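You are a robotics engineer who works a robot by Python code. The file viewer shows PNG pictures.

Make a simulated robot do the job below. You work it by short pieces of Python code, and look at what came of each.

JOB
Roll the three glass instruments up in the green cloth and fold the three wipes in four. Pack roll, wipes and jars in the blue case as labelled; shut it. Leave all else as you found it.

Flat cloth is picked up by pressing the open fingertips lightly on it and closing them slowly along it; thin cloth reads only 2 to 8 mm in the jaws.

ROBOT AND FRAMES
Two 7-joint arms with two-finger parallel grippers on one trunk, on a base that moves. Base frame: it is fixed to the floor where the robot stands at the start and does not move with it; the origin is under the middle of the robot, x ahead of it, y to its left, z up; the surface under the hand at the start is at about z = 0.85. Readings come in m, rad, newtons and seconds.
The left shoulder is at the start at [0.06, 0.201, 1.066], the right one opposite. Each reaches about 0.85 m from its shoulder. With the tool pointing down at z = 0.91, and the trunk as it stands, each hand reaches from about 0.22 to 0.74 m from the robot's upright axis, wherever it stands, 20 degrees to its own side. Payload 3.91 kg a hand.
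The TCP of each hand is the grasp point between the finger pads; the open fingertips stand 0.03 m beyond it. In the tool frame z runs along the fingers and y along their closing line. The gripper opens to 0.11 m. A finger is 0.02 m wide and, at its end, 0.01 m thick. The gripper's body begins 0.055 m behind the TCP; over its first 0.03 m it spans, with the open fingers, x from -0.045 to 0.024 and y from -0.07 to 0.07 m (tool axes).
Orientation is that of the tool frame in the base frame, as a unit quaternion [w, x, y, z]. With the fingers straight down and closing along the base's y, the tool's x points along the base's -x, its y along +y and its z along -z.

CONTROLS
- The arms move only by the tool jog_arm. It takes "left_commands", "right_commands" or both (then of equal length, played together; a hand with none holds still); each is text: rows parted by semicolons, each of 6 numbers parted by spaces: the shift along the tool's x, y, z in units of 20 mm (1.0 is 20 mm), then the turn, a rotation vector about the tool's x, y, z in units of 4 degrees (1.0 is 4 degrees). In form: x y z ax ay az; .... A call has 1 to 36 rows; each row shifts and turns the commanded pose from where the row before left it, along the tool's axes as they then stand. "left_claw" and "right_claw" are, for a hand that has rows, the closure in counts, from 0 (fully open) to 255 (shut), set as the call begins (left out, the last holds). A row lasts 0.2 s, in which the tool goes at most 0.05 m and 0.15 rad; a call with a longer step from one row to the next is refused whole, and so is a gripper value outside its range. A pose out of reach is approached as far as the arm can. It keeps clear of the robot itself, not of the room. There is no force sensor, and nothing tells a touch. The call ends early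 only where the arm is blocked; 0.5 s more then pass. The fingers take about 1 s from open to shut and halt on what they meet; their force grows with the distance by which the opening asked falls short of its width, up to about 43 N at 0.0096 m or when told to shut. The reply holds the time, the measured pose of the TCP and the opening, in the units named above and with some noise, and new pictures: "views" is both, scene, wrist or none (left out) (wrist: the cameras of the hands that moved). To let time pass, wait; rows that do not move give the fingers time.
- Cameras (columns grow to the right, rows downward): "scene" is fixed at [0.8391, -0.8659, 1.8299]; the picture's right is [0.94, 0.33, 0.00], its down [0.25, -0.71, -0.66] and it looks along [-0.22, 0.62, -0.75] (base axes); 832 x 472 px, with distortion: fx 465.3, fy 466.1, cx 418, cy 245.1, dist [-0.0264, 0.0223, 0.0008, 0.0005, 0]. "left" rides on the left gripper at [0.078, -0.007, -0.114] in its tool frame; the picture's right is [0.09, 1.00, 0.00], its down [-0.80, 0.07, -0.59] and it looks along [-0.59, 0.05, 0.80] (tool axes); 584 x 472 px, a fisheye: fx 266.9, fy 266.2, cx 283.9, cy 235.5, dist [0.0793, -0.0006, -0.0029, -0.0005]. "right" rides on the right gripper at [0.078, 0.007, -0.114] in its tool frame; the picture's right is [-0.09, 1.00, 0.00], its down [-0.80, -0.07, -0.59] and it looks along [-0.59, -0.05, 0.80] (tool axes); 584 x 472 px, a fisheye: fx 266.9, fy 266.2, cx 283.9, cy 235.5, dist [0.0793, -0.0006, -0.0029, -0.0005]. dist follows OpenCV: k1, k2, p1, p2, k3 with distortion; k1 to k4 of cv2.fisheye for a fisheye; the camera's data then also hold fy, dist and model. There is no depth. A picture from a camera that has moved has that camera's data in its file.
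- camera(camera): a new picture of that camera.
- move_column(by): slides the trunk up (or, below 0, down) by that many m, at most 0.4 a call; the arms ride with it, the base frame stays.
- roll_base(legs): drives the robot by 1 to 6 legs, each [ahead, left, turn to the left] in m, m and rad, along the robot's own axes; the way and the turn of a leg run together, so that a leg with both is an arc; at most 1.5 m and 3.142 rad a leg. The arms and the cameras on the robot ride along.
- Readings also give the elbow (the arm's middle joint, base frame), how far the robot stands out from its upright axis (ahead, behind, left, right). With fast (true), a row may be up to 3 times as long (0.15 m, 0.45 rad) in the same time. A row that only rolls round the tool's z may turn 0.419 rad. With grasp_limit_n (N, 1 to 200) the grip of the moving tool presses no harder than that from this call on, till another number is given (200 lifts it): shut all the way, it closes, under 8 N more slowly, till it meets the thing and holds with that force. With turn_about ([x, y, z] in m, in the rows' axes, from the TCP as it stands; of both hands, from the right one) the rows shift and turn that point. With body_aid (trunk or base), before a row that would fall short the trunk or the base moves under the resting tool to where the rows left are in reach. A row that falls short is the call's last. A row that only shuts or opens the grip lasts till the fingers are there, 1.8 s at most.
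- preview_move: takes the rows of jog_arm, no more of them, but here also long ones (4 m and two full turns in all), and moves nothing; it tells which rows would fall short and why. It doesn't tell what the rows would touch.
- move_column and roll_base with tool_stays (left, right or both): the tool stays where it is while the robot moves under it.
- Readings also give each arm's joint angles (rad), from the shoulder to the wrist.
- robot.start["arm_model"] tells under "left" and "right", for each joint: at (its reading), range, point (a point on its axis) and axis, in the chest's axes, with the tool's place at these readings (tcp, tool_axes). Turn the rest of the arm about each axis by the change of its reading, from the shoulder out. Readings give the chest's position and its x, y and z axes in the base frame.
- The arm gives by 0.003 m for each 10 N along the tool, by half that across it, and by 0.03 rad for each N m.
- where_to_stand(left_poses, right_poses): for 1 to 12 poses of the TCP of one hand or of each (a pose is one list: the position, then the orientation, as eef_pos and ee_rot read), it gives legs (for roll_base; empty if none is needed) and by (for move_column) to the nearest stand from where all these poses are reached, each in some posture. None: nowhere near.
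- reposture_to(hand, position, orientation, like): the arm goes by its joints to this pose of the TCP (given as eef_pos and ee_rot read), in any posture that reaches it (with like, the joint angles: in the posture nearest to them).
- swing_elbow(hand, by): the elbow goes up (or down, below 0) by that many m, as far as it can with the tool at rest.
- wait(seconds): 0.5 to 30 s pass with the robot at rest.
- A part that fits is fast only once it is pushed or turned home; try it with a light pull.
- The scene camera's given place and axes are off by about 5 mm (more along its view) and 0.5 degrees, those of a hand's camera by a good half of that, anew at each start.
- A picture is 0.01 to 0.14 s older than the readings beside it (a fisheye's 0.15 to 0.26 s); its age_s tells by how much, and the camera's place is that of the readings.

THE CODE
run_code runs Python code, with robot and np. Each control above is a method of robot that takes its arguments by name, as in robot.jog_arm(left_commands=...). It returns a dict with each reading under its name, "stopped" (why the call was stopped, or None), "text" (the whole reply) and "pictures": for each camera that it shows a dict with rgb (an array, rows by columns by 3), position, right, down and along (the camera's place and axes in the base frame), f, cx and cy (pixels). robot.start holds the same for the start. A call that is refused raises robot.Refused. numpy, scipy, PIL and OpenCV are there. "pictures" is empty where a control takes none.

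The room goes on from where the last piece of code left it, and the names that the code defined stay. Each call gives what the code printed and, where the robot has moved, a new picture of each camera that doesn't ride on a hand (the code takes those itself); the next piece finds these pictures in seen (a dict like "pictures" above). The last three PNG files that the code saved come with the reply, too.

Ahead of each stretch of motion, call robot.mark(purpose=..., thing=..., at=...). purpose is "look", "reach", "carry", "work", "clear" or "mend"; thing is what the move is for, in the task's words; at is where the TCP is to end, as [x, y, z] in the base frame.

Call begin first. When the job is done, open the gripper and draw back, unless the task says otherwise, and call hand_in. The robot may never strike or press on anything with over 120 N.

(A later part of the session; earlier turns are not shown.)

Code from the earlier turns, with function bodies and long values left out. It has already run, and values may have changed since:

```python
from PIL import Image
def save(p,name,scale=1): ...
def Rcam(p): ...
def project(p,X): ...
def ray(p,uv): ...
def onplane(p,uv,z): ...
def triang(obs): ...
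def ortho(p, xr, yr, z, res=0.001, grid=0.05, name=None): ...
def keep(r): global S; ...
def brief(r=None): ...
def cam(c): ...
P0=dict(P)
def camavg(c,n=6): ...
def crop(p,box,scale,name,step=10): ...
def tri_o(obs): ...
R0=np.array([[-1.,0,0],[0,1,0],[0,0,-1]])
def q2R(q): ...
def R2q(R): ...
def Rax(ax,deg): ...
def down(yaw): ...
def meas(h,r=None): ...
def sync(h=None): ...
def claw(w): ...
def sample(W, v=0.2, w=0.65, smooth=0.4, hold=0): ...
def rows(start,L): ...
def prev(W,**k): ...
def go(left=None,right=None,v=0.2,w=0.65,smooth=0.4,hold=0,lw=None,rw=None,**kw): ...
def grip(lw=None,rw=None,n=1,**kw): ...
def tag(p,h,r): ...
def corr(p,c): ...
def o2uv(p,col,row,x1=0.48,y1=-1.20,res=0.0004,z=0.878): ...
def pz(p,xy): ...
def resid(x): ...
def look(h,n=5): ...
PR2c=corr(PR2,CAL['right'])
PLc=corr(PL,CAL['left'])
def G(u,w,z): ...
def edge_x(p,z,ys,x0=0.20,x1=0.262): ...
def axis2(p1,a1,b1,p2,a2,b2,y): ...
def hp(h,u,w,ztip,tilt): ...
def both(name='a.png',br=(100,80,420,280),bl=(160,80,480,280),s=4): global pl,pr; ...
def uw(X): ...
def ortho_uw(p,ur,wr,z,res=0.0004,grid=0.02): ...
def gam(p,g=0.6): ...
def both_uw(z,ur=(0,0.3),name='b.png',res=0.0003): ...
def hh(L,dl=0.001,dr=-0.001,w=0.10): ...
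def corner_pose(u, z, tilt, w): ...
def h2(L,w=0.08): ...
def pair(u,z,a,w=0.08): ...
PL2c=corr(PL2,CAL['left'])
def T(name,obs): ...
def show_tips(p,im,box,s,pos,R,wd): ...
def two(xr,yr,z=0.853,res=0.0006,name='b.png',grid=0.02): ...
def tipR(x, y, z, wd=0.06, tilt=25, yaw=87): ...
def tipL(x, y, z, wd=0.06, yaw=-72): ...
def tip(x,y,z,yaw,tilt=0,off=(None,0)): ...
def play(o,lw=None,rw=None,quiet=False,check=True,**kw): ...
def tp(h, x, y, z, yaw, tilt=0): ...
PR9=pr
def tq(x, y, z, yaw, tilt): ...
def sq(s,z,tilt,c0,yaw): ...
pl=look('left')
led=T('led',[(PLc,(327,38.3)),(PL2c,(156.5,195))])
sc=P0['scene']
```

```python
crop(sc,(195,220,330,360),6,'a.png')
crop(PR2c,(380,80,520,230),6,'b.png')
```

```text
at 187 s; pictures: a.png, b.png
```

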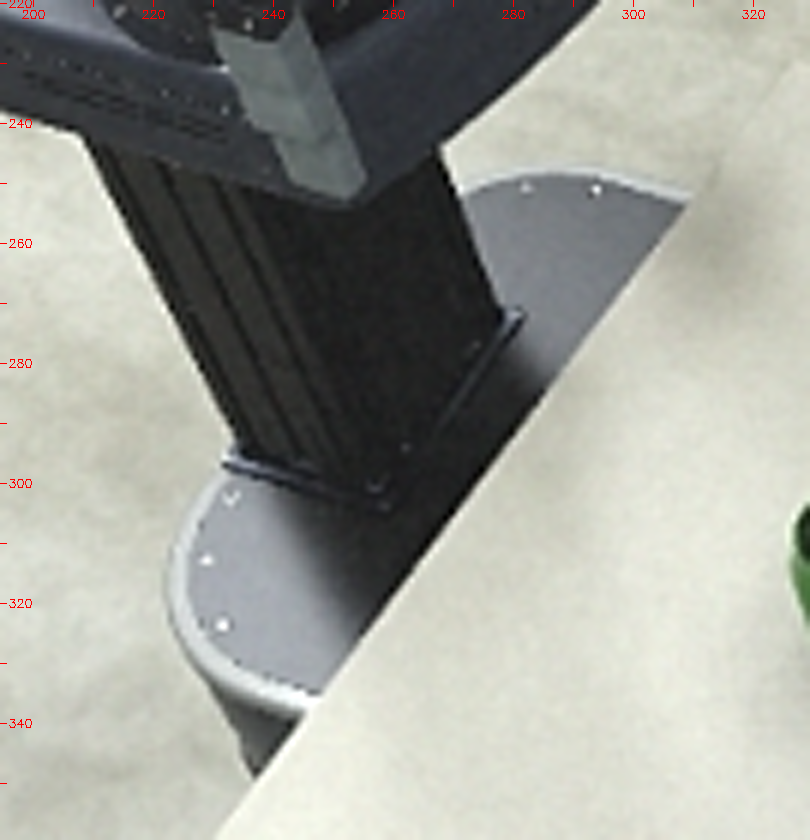

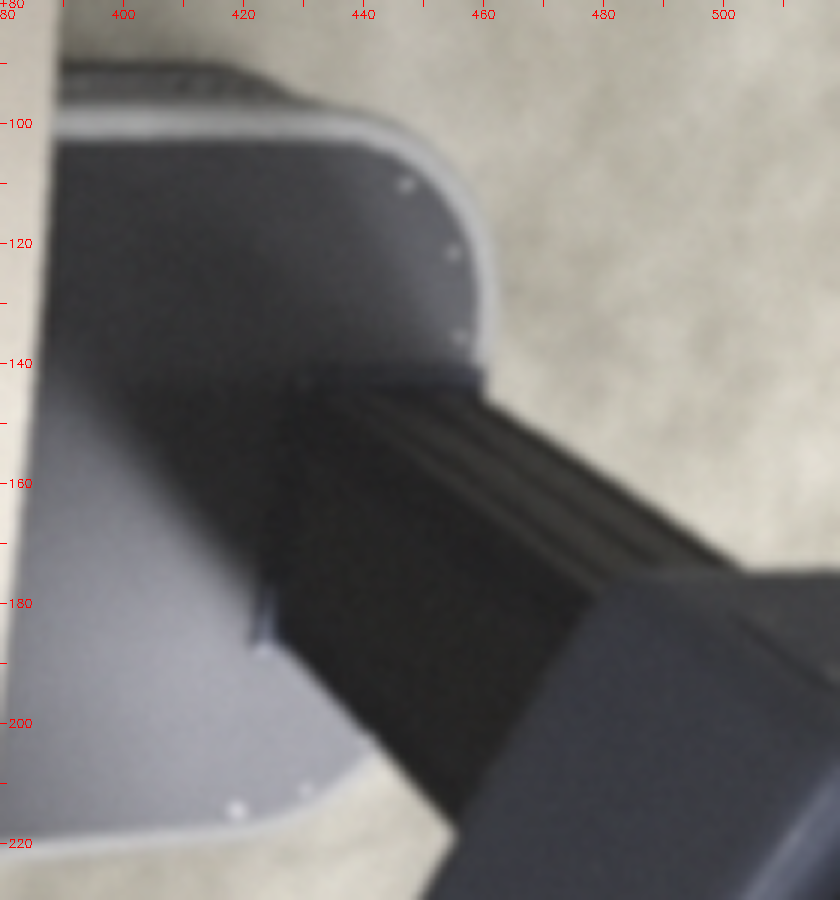

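```python
robot.mark(purpose='reach',thing='orange wipe',at=[0.78,-1.25,0.95])
keep(robot.move_column(by=0.07)); brief()
keep(robot.roll_base(legs=[[0.058,-0.194,-0.012]])); sync(); brief()
print(S['chest position'],S['chest axes'])
def pt(x,y,z,yaw,tilt=0,lean=0):
    # fingertip middle at x,y,z; tilt: top toward the camera side; lean: top toward tool -y... 
    R=Rax([0,0,1],yaw)@Rax([0,1,0],-tilt)@Rax([1,0,0],lean)@R0
    return (np.array([x,y,z])-0.03*R[:,2],R)
go(left=[pt(0.79,-1.21,0.96,-10,20)],right=[pt(0.75,-1.40,0.96,5,12)],v=0.2,lw=0.046,rw=0.046)
pl=look('left'); pr=look('right')
two((0.60,0.90),(-1.48,-1.10),z=0.854,res=0.0005,grid=0.02)
Image.fromarray(np.vstack([crop(pl,(100,30,400,275),3,None),crop(pr,(200,30,500,275),3,None)])).save('a.png')
```

```text
stopped None | clock 188.9 | left_eef_pos [0.6459, -0.9501, 1.0594] | left_ee_rot [-0.002, 0.054, 0.999, 0.002] | left_gripper_width 0.02 | right_eef_pos [0.6106, -1.3789, 1.1108] | right_ee_rot [0.0, -0.3, 0.954, 0.0] | right_gripper_width 0.0185 | robot x, y, heading [0.0248, -1.0435, -0.052] | trunk travel left (down, up) [-0.58, 0.01] | 
stopped None | clock 190.8 | left_eef_pos [0.693, -1.1557, 1.0604] | left_ee_rot [-0.002, 0.059, 0.998, 0.002] | left_gripper_width 0.02 | right_eef_pos [0.6531, -1.5842, 1.1113] | right_ee_rot [0.001, -0.295, 0.956, 0.0] | right_gripper_width 0.0185 | robot x, y, heading [0.07, -1.2384, -0.062] | trunk travel left (down, up) [-0.579, 0.011] | 
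[0.0726, -1.2418, 1.135] [[0.9981, -0.0621, -0.0029], [0.0621, 0.9981, 0.0009], [0.0029, -0.0011, 1.0]]
t=193.5 left at [ 0.7803 -1.2073  0.9887] err mm [0.4 0.9 0.5] deg [-0.2 -0.1 -0.2] w 0.046
t=193.5 right at [ 0.7434 -1.4009  0.9896] err mm [-0.4 -0.4  0.3] deg [0.1 0.2 0.2] w 0.0465
at 193 s; pictures: scene, b.png, a.png
```

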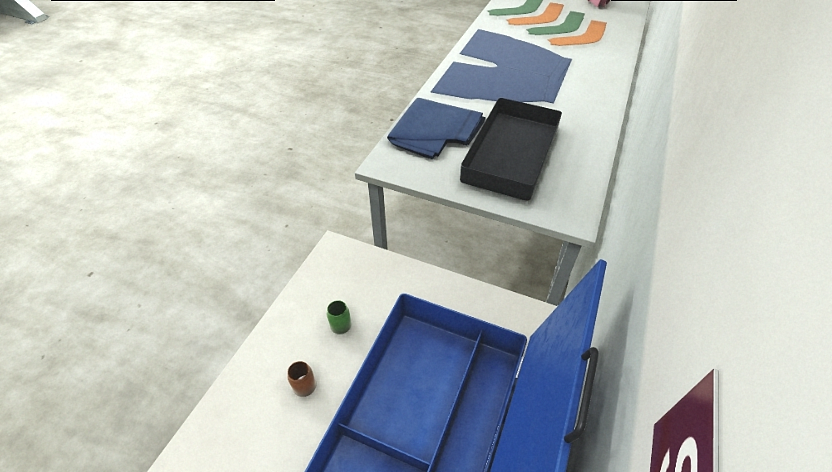

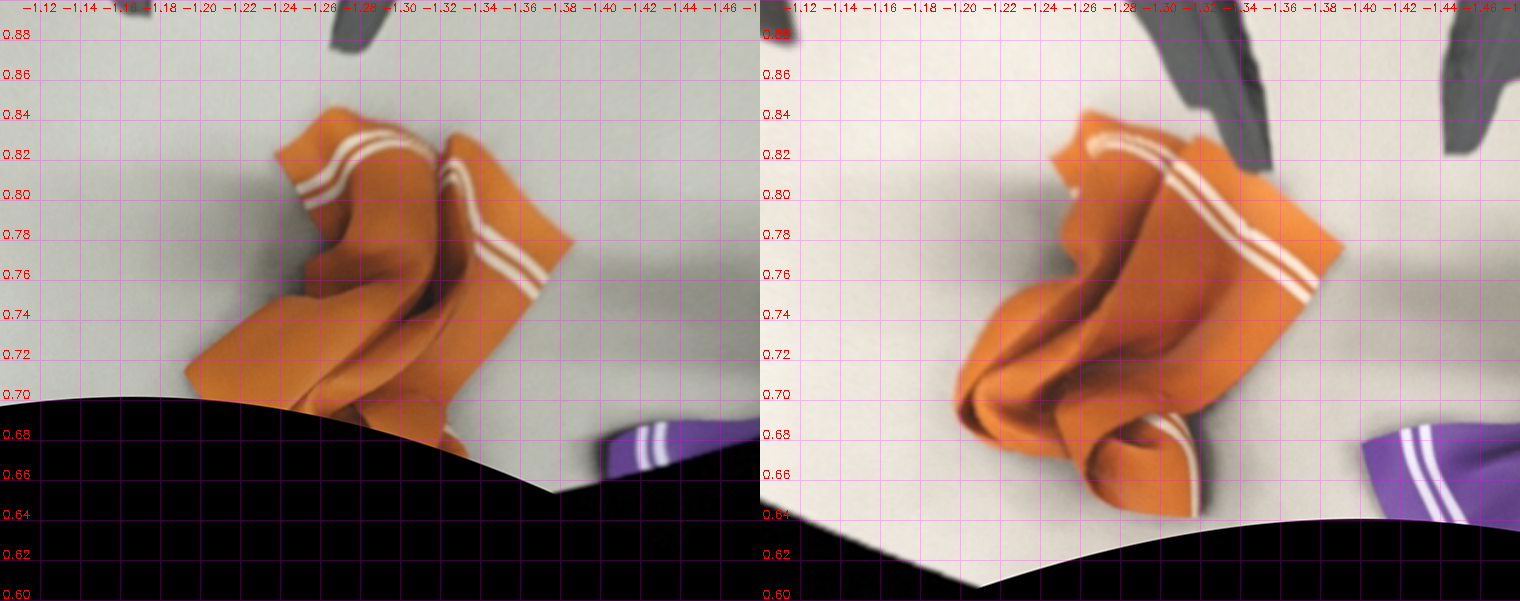

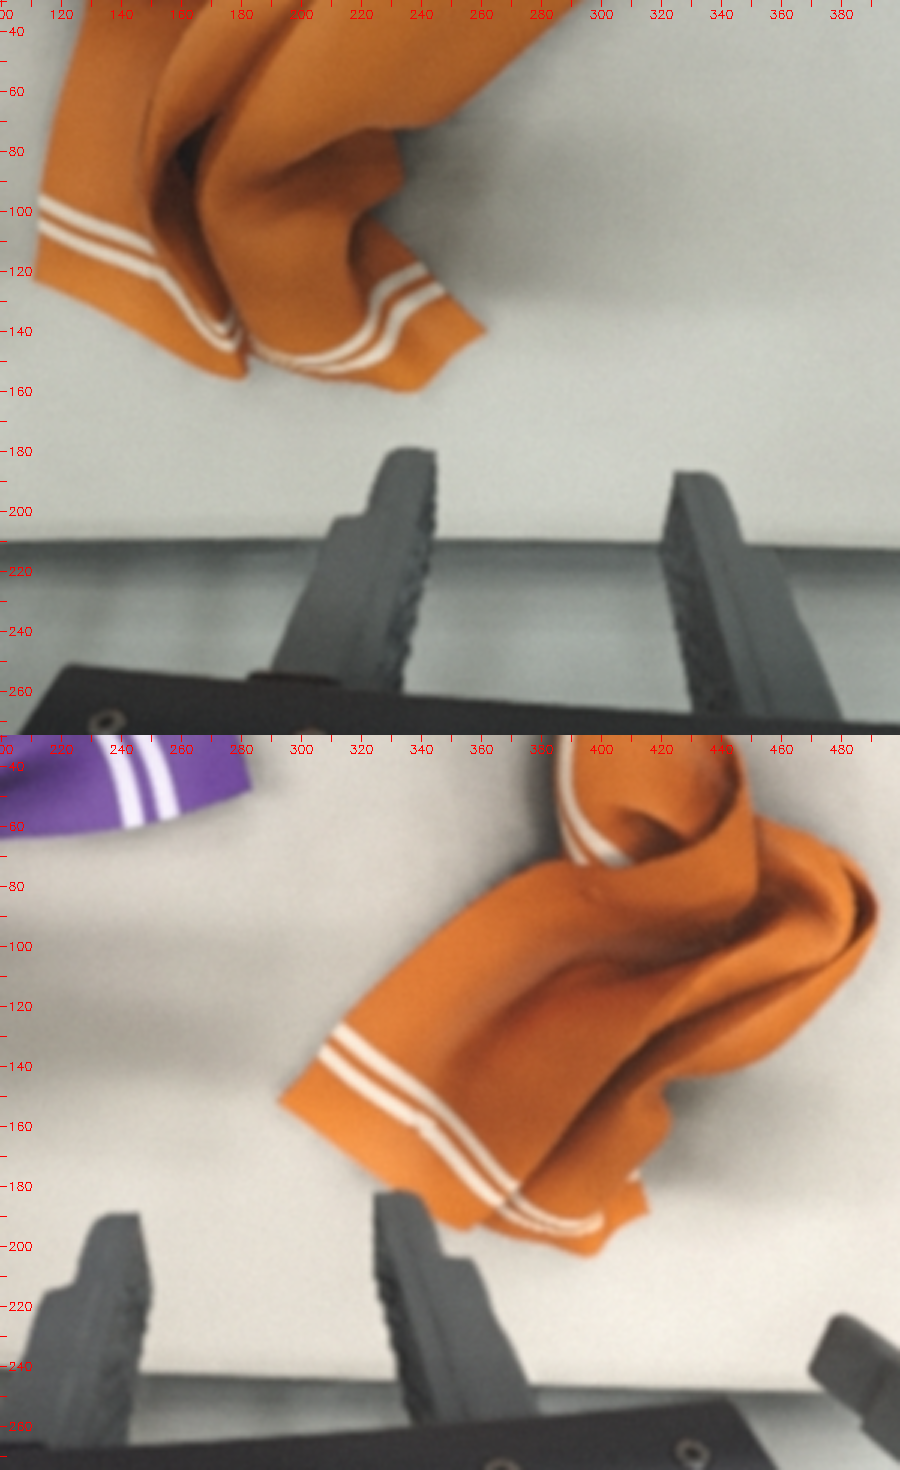

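```python
cL=tip(0.814,-1.2525,0.8478,-15,28)
robot.mark(purpose='reach',thing='orange wipe (far left corner)',at=cL[0].tolist())
go(left=[tip(0.811,-1.247,0.89,-15,28),cL],v=[0.12,0.05],lw=0.046)
robot.mark(purpose='work',thing='orange wipe (pinch corner)',at=cL[0].tolist())
grip(lw=0,grasp_limit_n=7.9)
pl=look('left'); pr=look('right')
Image.fromarray(np.vstack([crop(pl,(150,75,400,275),4,None),crop(pr,(270,75,520,275),4,None)])).save('a.png')
```

```text
t=195.7 left at [ 0.8098 -1.2507  0.8823] err mm [0.9 0.4 3.3] deg [-0.3 -0.1  0. ] w 0.046
t=198.8 left at [ 0.8096 -1.2512  0.8825] err mm [ 0.7 -0.1  3.5] deg [-0.5 -0.2  0.1] w 0.0025
at 199 s; pictures: scene, a.png
```

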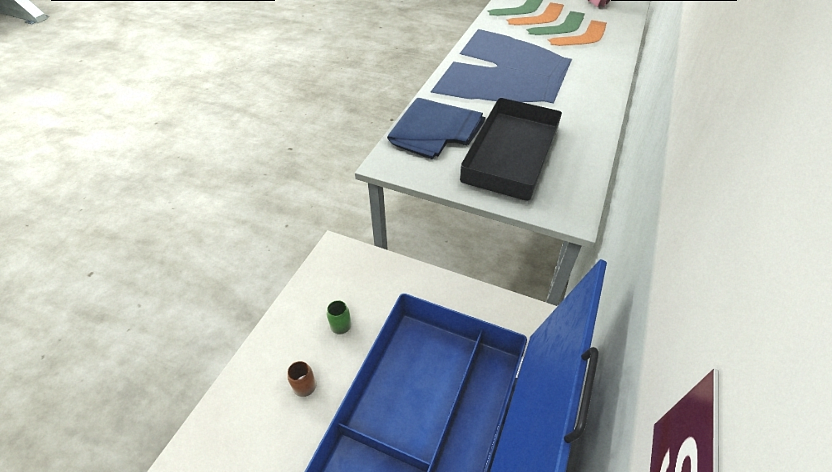

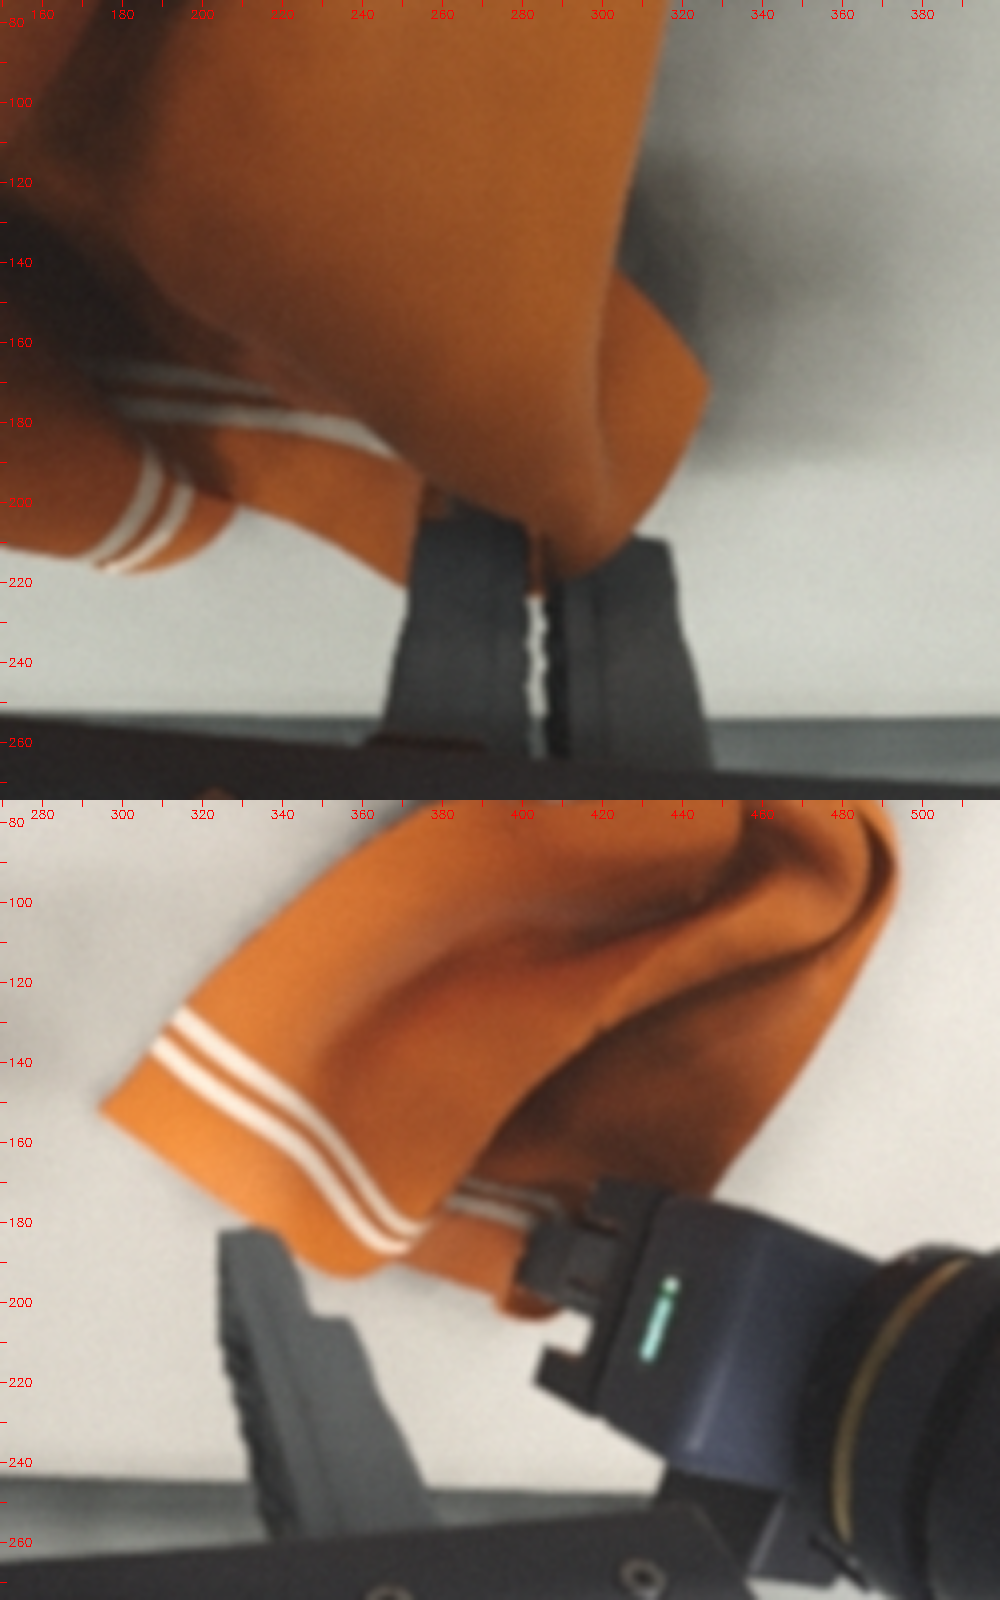

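```python
robot.mark(purpose='reach',thing='orange wipe (far right corner)',at=tip(0.772,-1.372,0.848,5,16)[0].tolist())
go(left=[tip(0.812,-1.245,0.868,-15,28),tip(0.805,-1.19,0.885,-12,26)],right=[pt(0.755,-1.395,0.95,5,13),tip(0.770,-1.372,0.90,5,16)],v=0.07,lw=0,rw=0.048,grasp_limit_n=20)
pl=look('left'); pr=look('right')
two((0.64,0.90),(-1.48,-1.10),z=0.852,res=0.0005,grid=0.02)
```

```text
t=200.8 left at [ 0.8012 -1.1884  0.9162] err mm [ 0.3  0.7 -0.1] deg [-0.1 -0.1 -0. ] w 0.0025
t=200.8 right at [ 0.7717 -1.3721  0.9313] err mm [ 0.4 -0.2 -0.3] deg [-0.2  0.2  0.2] w 0.0475
at 201 s; pictures: scene, b.png
```

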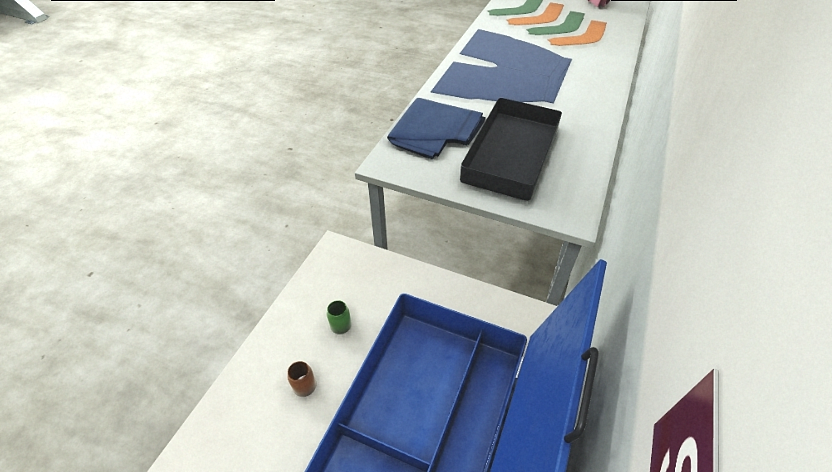

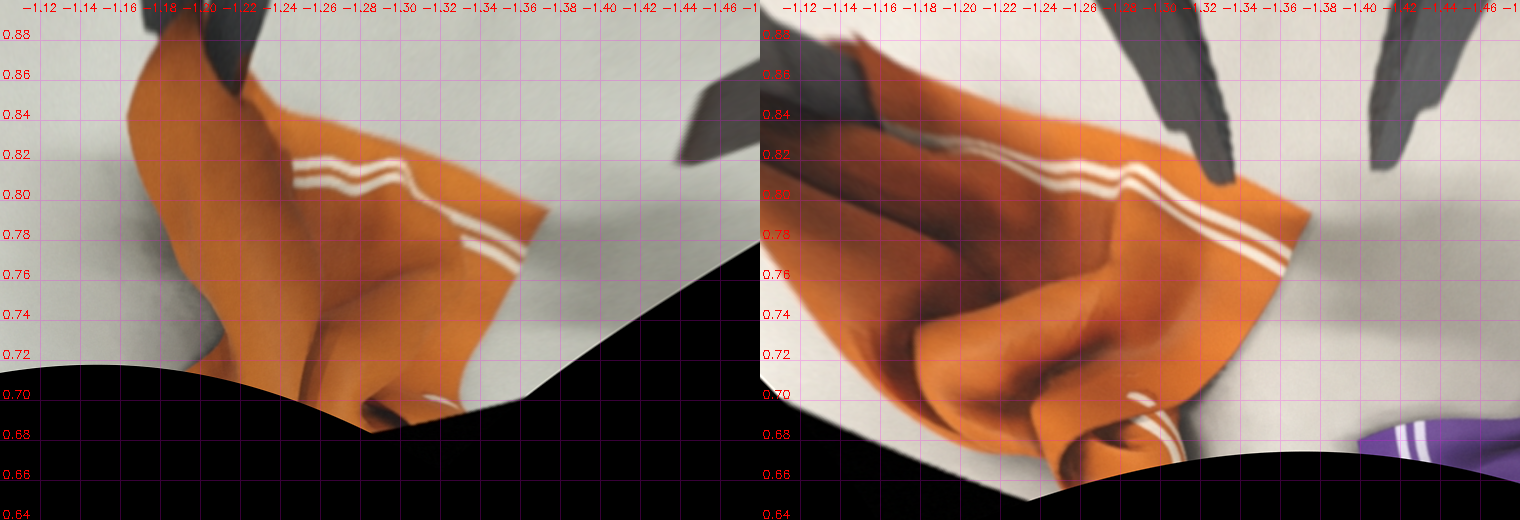

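```python
cR=tip(0.784,-1.361,0.8475,12,22)
go(right=[tip(0.783,-1.362,0.875,12,22),cR],v=[0.1,0.05],smooth=0.2)
robot.mark(purpose='work',thing='orange wipe (pinch corner)',at=cR[0].tolist())
grip(rw=0,grasp_limit_n=7.9)
pr=look('right'); crop(pr,(200,75,450,275),4,'a.png')
```

```text
t=202.4 right at [ 0.7821 -1.3622  0.8819] err mm [ 0.  -0.8  2.8] deg [ 0.1 -0.1 -0. ] w 0.0475
t=205.9 right at [ 0.7825 -1.362   0.882 ] err mm [ 0.4 -0.6  2.9] deg [-0.3 -0.2 -0.1] w 0.0025
at 206 s; pictures: scene, a.png
```

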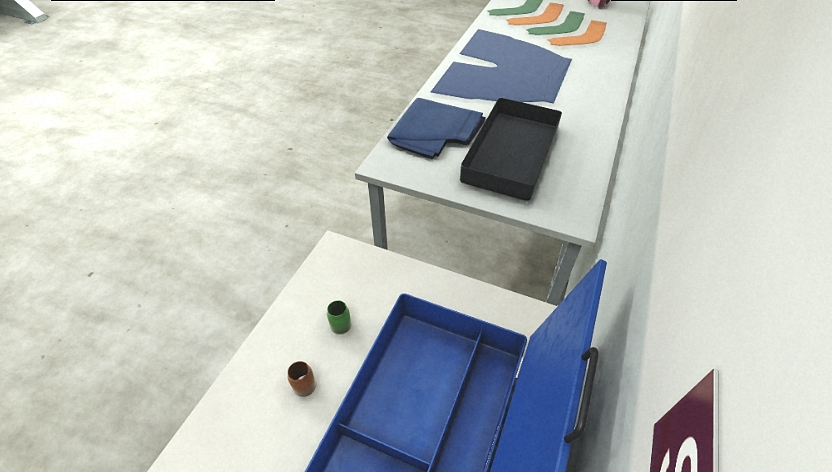

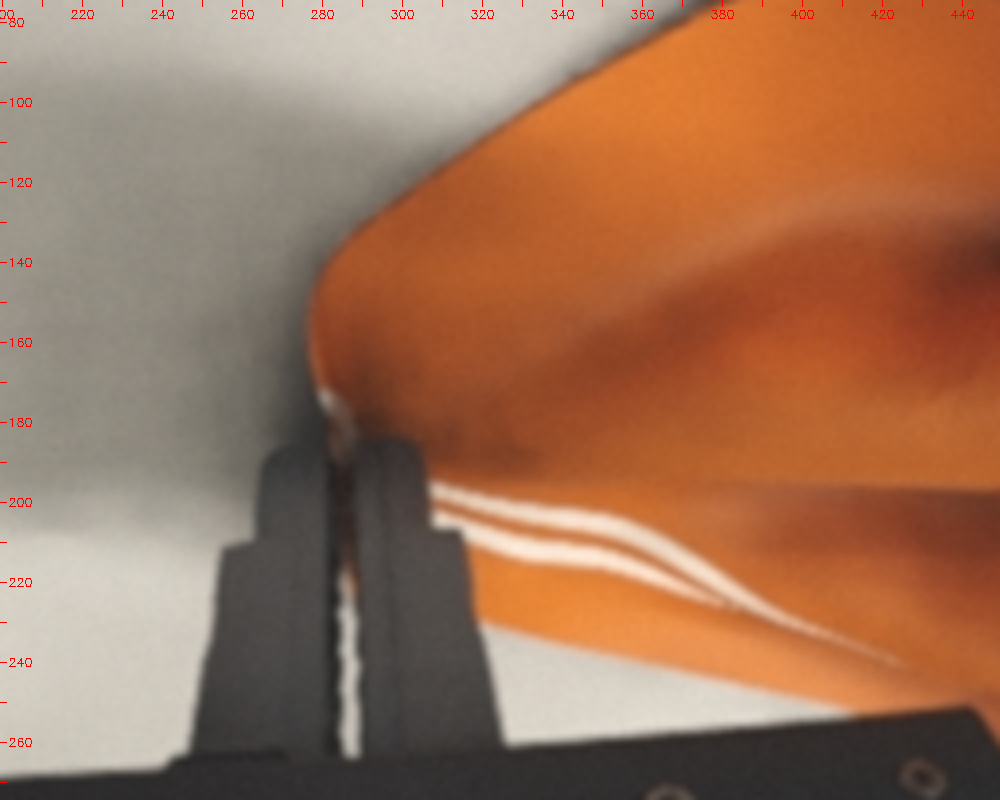

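```python
robot.mark(purpose='work',thing='orange wipe (lift and let it hang out)',at=[0.70,-1.325,1.17])
go(left=[pt(0.80,-1.17,0.90,-10,25),pt(0.745,-1.135,1.0,-5,15),pt(0.71,-1.122,1.145,-4,10)],right=[pt(0.785,-1.36,0.89,10,22),pt(0.732,-1.335,1.0,0,15),pt(0.697,-1.325,1.145,-4,10)],v=[0.08,0.14,0.14],lw=0,rw=0,grasp_limit_n=20,hold=2)
pl=look('left'); pr=look('right')
Image.fromarray(np.vstack([crop(pl,(40,20,440,280),3,None),crop(pr,(140,20,540,280),3,None)])).save('a.png')
```

```text
t=209.4 left at [ 0.7046 -1.1213  1.1766] err mm [-0.2  0.3  2.1] deg [-0.4  0.  -0.2] w 0.0025
t=209.4 right at [ 0.6908 -1.3233  1.1754] err mm [-1.   1.3  0.9] deg [ 0.3 -0.1  0.6] w 0.0025
at 210 s; pictures: scene, a.png
```

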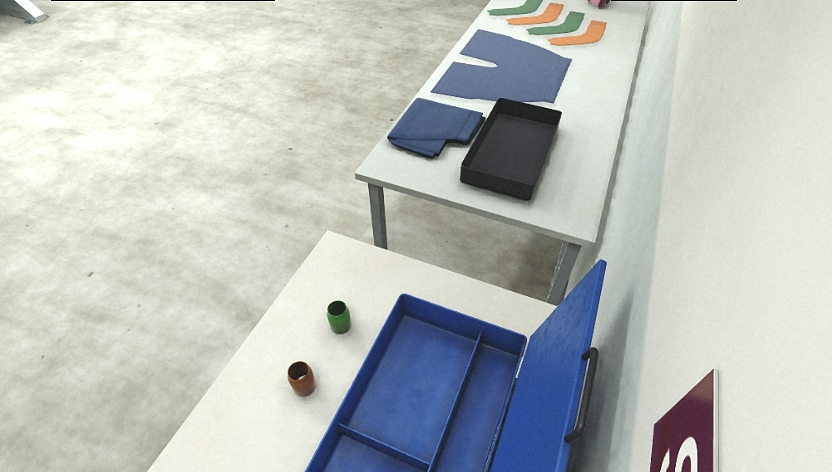

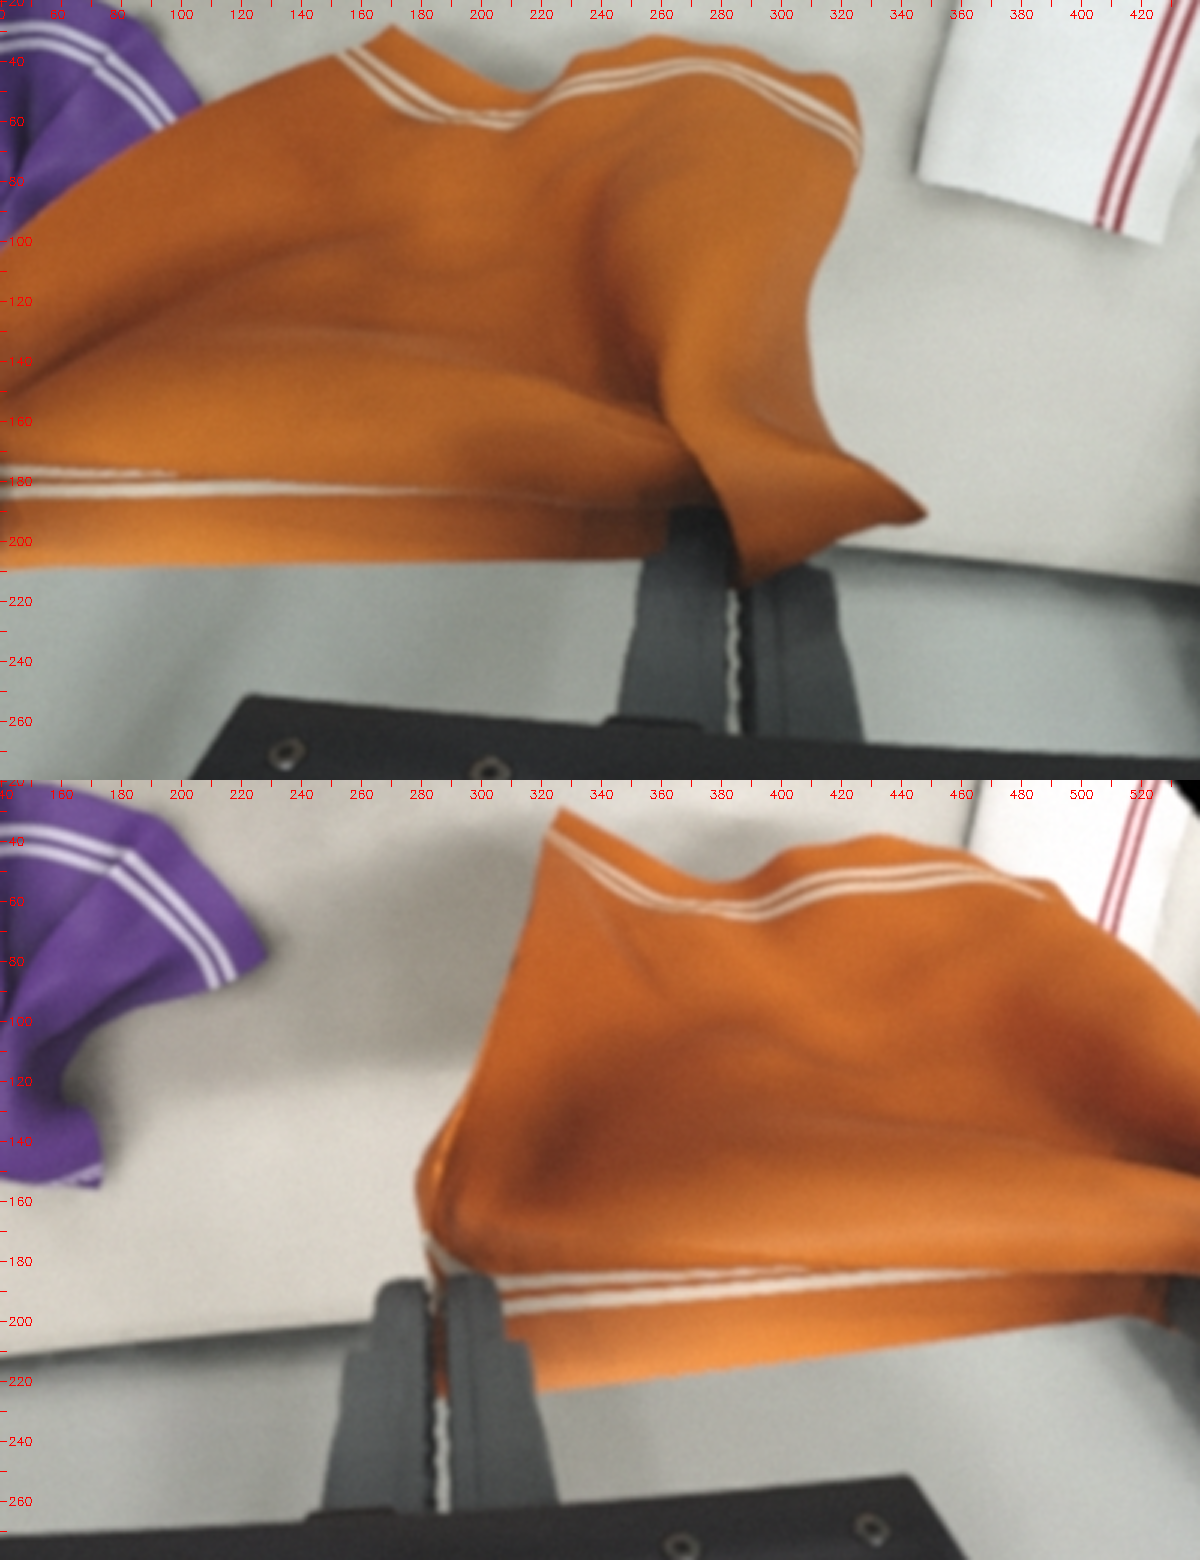

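```python
T('BR',[(pl,(171,28)),(pr,(327,29))])
T('BR stripe',[(pl,(155,36)),(pr,(323,36))])
T('valley',[(pl,(217,51)),(pr,(381,54))])
T('crest',[(pl,(258,32)),(pr,(433,38))])
T('BL?',[(pl,(319,45)),(pr,(492,55))])
T('BL stripe',[(pl,(326,72)),(pr,(489,59))])
Image.fromarray(np.vstack([crop(pl,(240,20,360,110),8,None),crop(pr,(420,20,540,110),8,None)])).save('a.png')
```

```text
BR [ 0.6223 -1.2602  0.9303] [[0.0, -0.7], [-0.1, 0.7]]
BR stripe [ 0.6272 -1.2693  0.9578] [[0.0, -0.9], [-0.0, 0.9]]
valley [ 0.653  -1.2022  0.9483] [[0.1, -0.5], [-0.1, 0.5]]
crest [ 0.6309 -1.1523  0.9766] [[0.1, -0.9], [-0.1, 0.8]]
BL? [ 0.6397 -1.0945  1.0061] [[0.0, -0.3], [-0.1, 0.2]]
BL stripe [ 0.6572 -1.0847  0.9924] [[0.4, -10.5], [-0.2, 9.1]]
at 210 s; pictures: a.png
```

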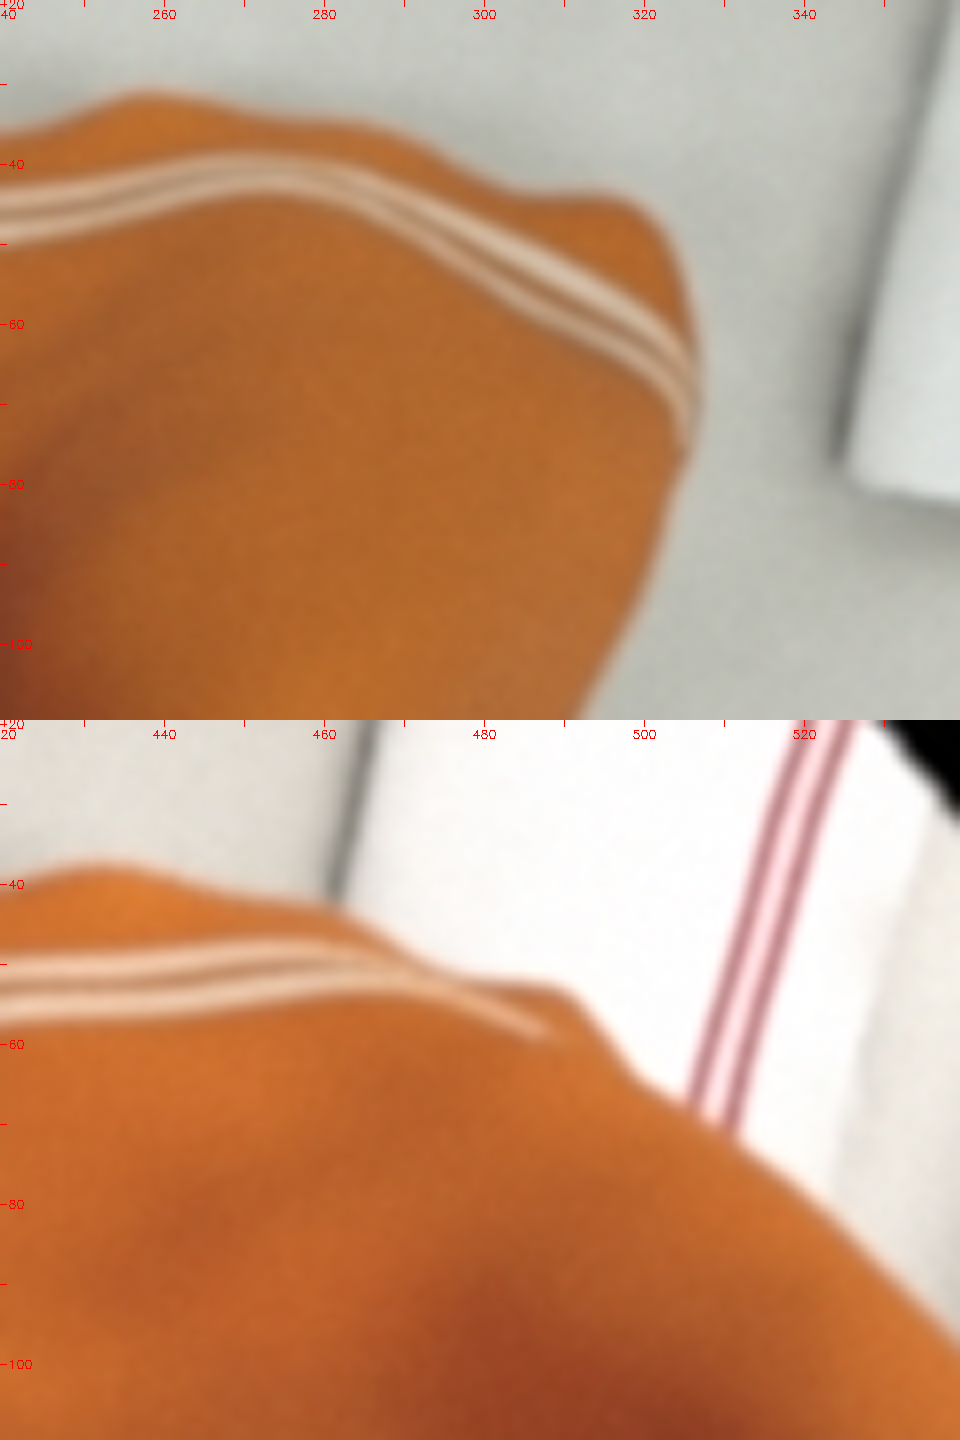

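```python
robot.mark(purpose='work',thing='orange wipe (lay it out)',at=[0.74,-1.335,0.9])
def lr(x,yc,z,tilt,sep=0.203,yaw=-4):
    d=np.array([-np.sin(np.radians(yaw)),np.cos(np.radians(yaw))])*sep/2
    return pt(x+d[0],yc+d[1],z,yaw,tilt),pt(x-d[0],yc-d[1],z,yaw,tilt)
L=[lr(0.60,-1.21,1.12,10),lr(0.575,-1.205,1.075,12),lr(0.61,-1.21,1.01,15),lr(0.69,-1.225,0.925,18),lr(0.745,-1.235,0.875,18)]
go(left=[x[0] for x in L],right=[x[1] for x in L],v=0.12)
pl=look('left'); pr=look('right')
Image.fromarray(np.vstack([crop(pl,(40,0,440,280),3,None),crop(pr,(140,0,540,280),3,None)])).save('a.png')
```

```text
t=214.0 left at [ 0.743  -1.133   0.9047] err mm [0.2 0.1 1.2] deg [-0.4  0.2 -0.1] w 0.0025
t=214.0 right at [ 0.728  -1.3348  0.9044] err mm [-0.7  0.8  0.9] deg [0.2 0.  0.3] w 0.0025
at 214 s; pictures: scene, a.png
```

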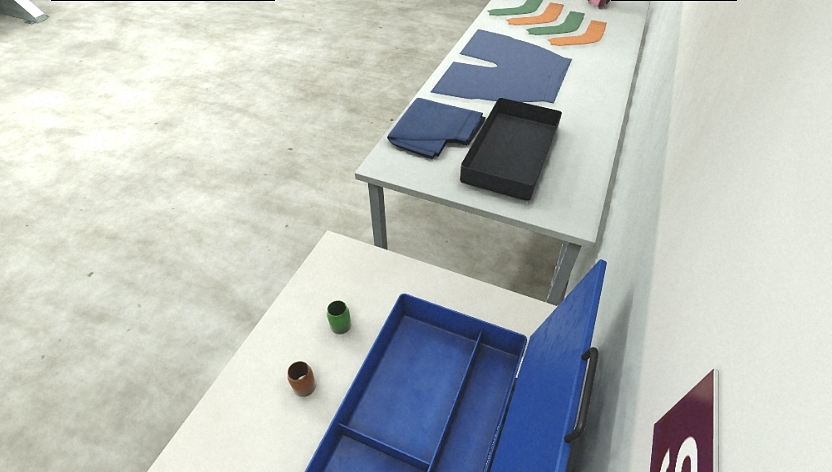

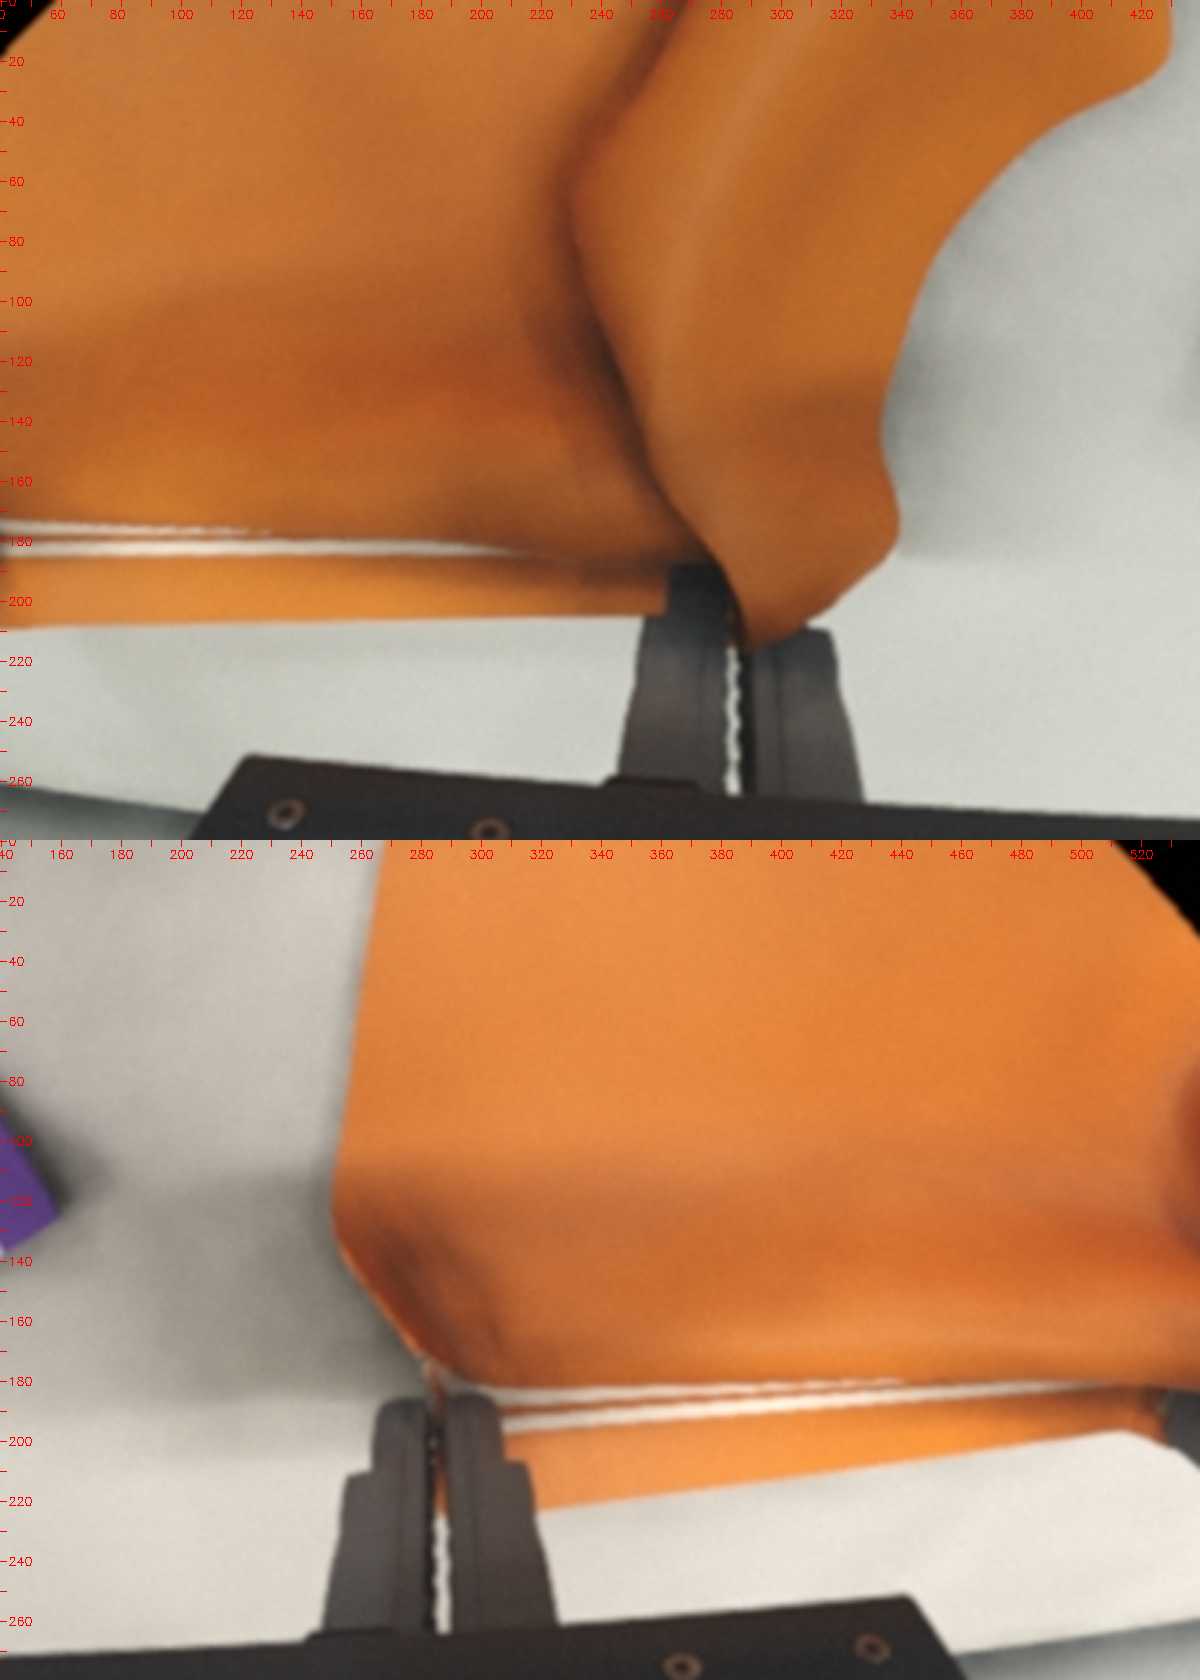

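```python
go(left=[tip(0.744,-1.133,0.856,-4,14)],right=[tip(0.730,-1.335,0.856,-4,14)],v=0.04,smooth=0.2,quiet=True)
grip(lw=0.018,rw=0.018,n=2)
go(left=[tip(0.746,-1.10,0.8545,-4,12),tip(0.747,-1.083,0.8545,-4,12),pt(0.74,-1.085,0.90,-10,10),pt(0.60,-1.09,0.98,-90,0)],right=[tip(0.728,-1.368,0.8545,-4,12),tip(0.727,-1.385,0.8545,-4,12),pt(0.72,-1.38,0.90,2,10),pt(0.585,-1.35,0.98,84,0)],v=[0.05,0.05,0.1,0.2],w=0.7)
pl=look('left'); pr=look('right')
two((0.44,0.82),(-1.42,-1.02),z=0.853,res=0.0005,grid=0.02)
```

```text
t=220.5 left at [ 0.7466 -1.132   0.8873] err mm [ 0.2  1.2 -0.2] deg [-0.1 -0.  -0.2] w 0.0185
t=220.5 right at [ 0.7325 -1.3355  0.887 ] err mm [ 0.1 -0.3 -0.5] deg [ 0.1 -0.3  0.2] w 0.0185
t=225.0 left at [ 0.5998 -1.0884  1.0106] err mm [-0.2  1.6  0.6] deg [-0.1 -0.1 -0.5] w 0.0185
t=225.0 right at [ 0.585  -1.351   1.0094] err mm [ 0.  -1.  -0.6] deg [-0.  -0.2  0.3] w 0.0185
at 225 s; pictures: scene, b.png
```

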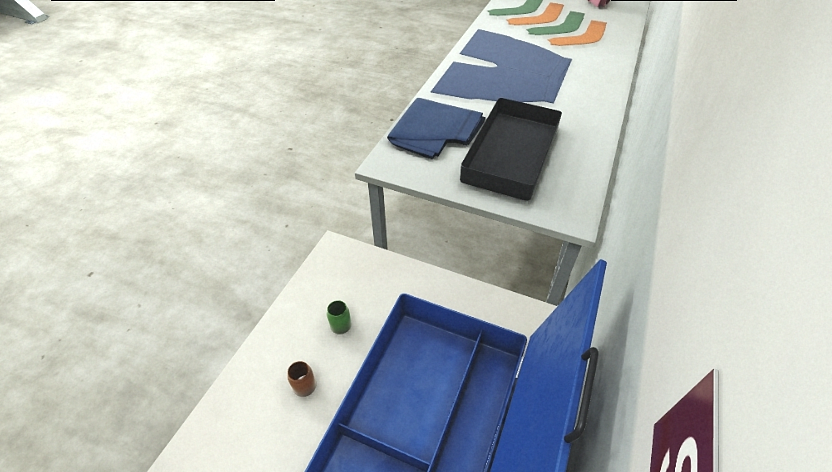

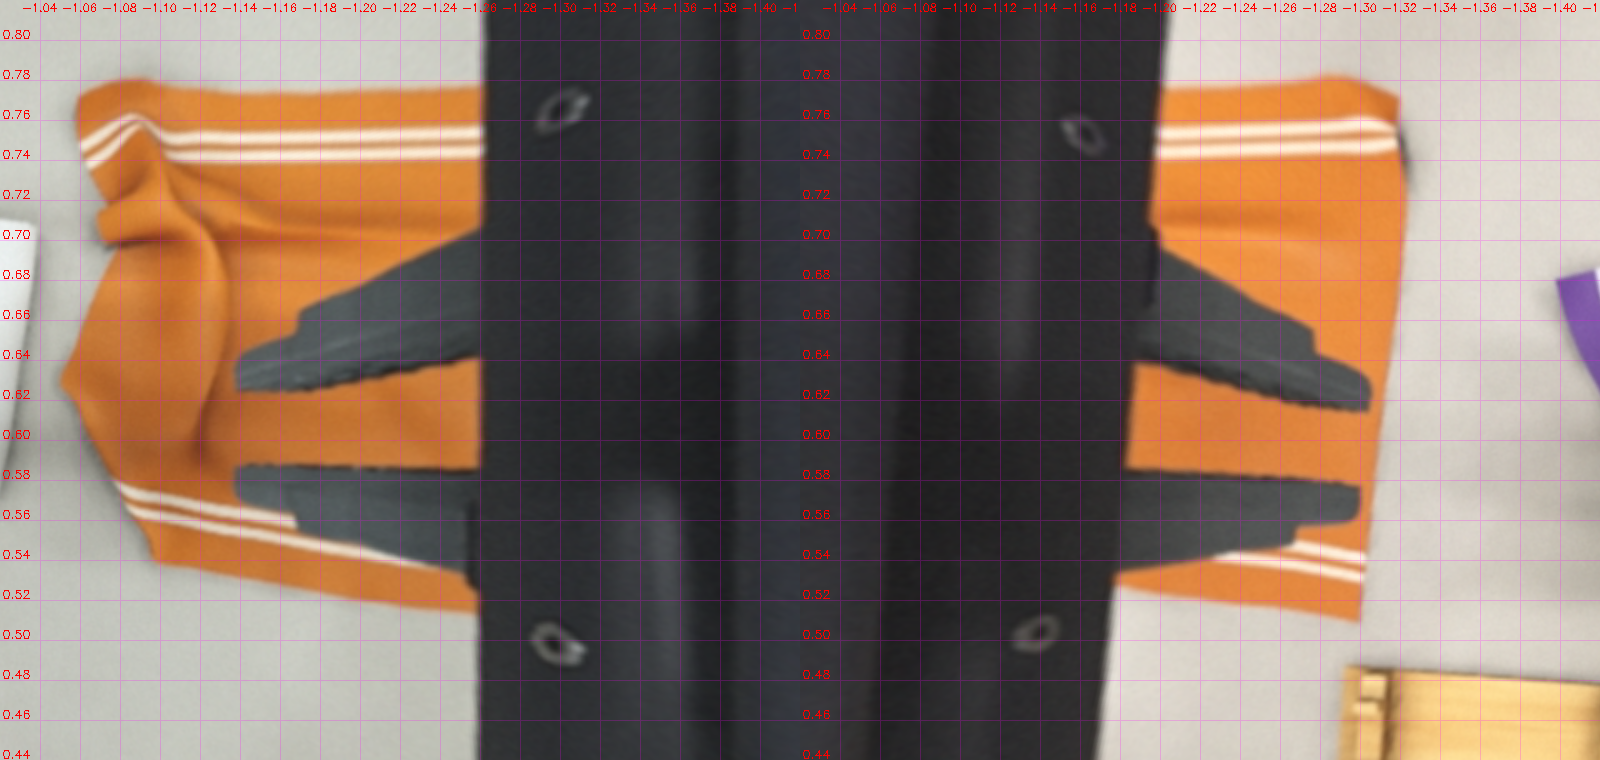

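```python
PL10,PR10=pl,pr
crop(gam(pl,0.9),(215,85,445,235),6,'a.png')
```

```text
at 225 s; pictures: a.png
```

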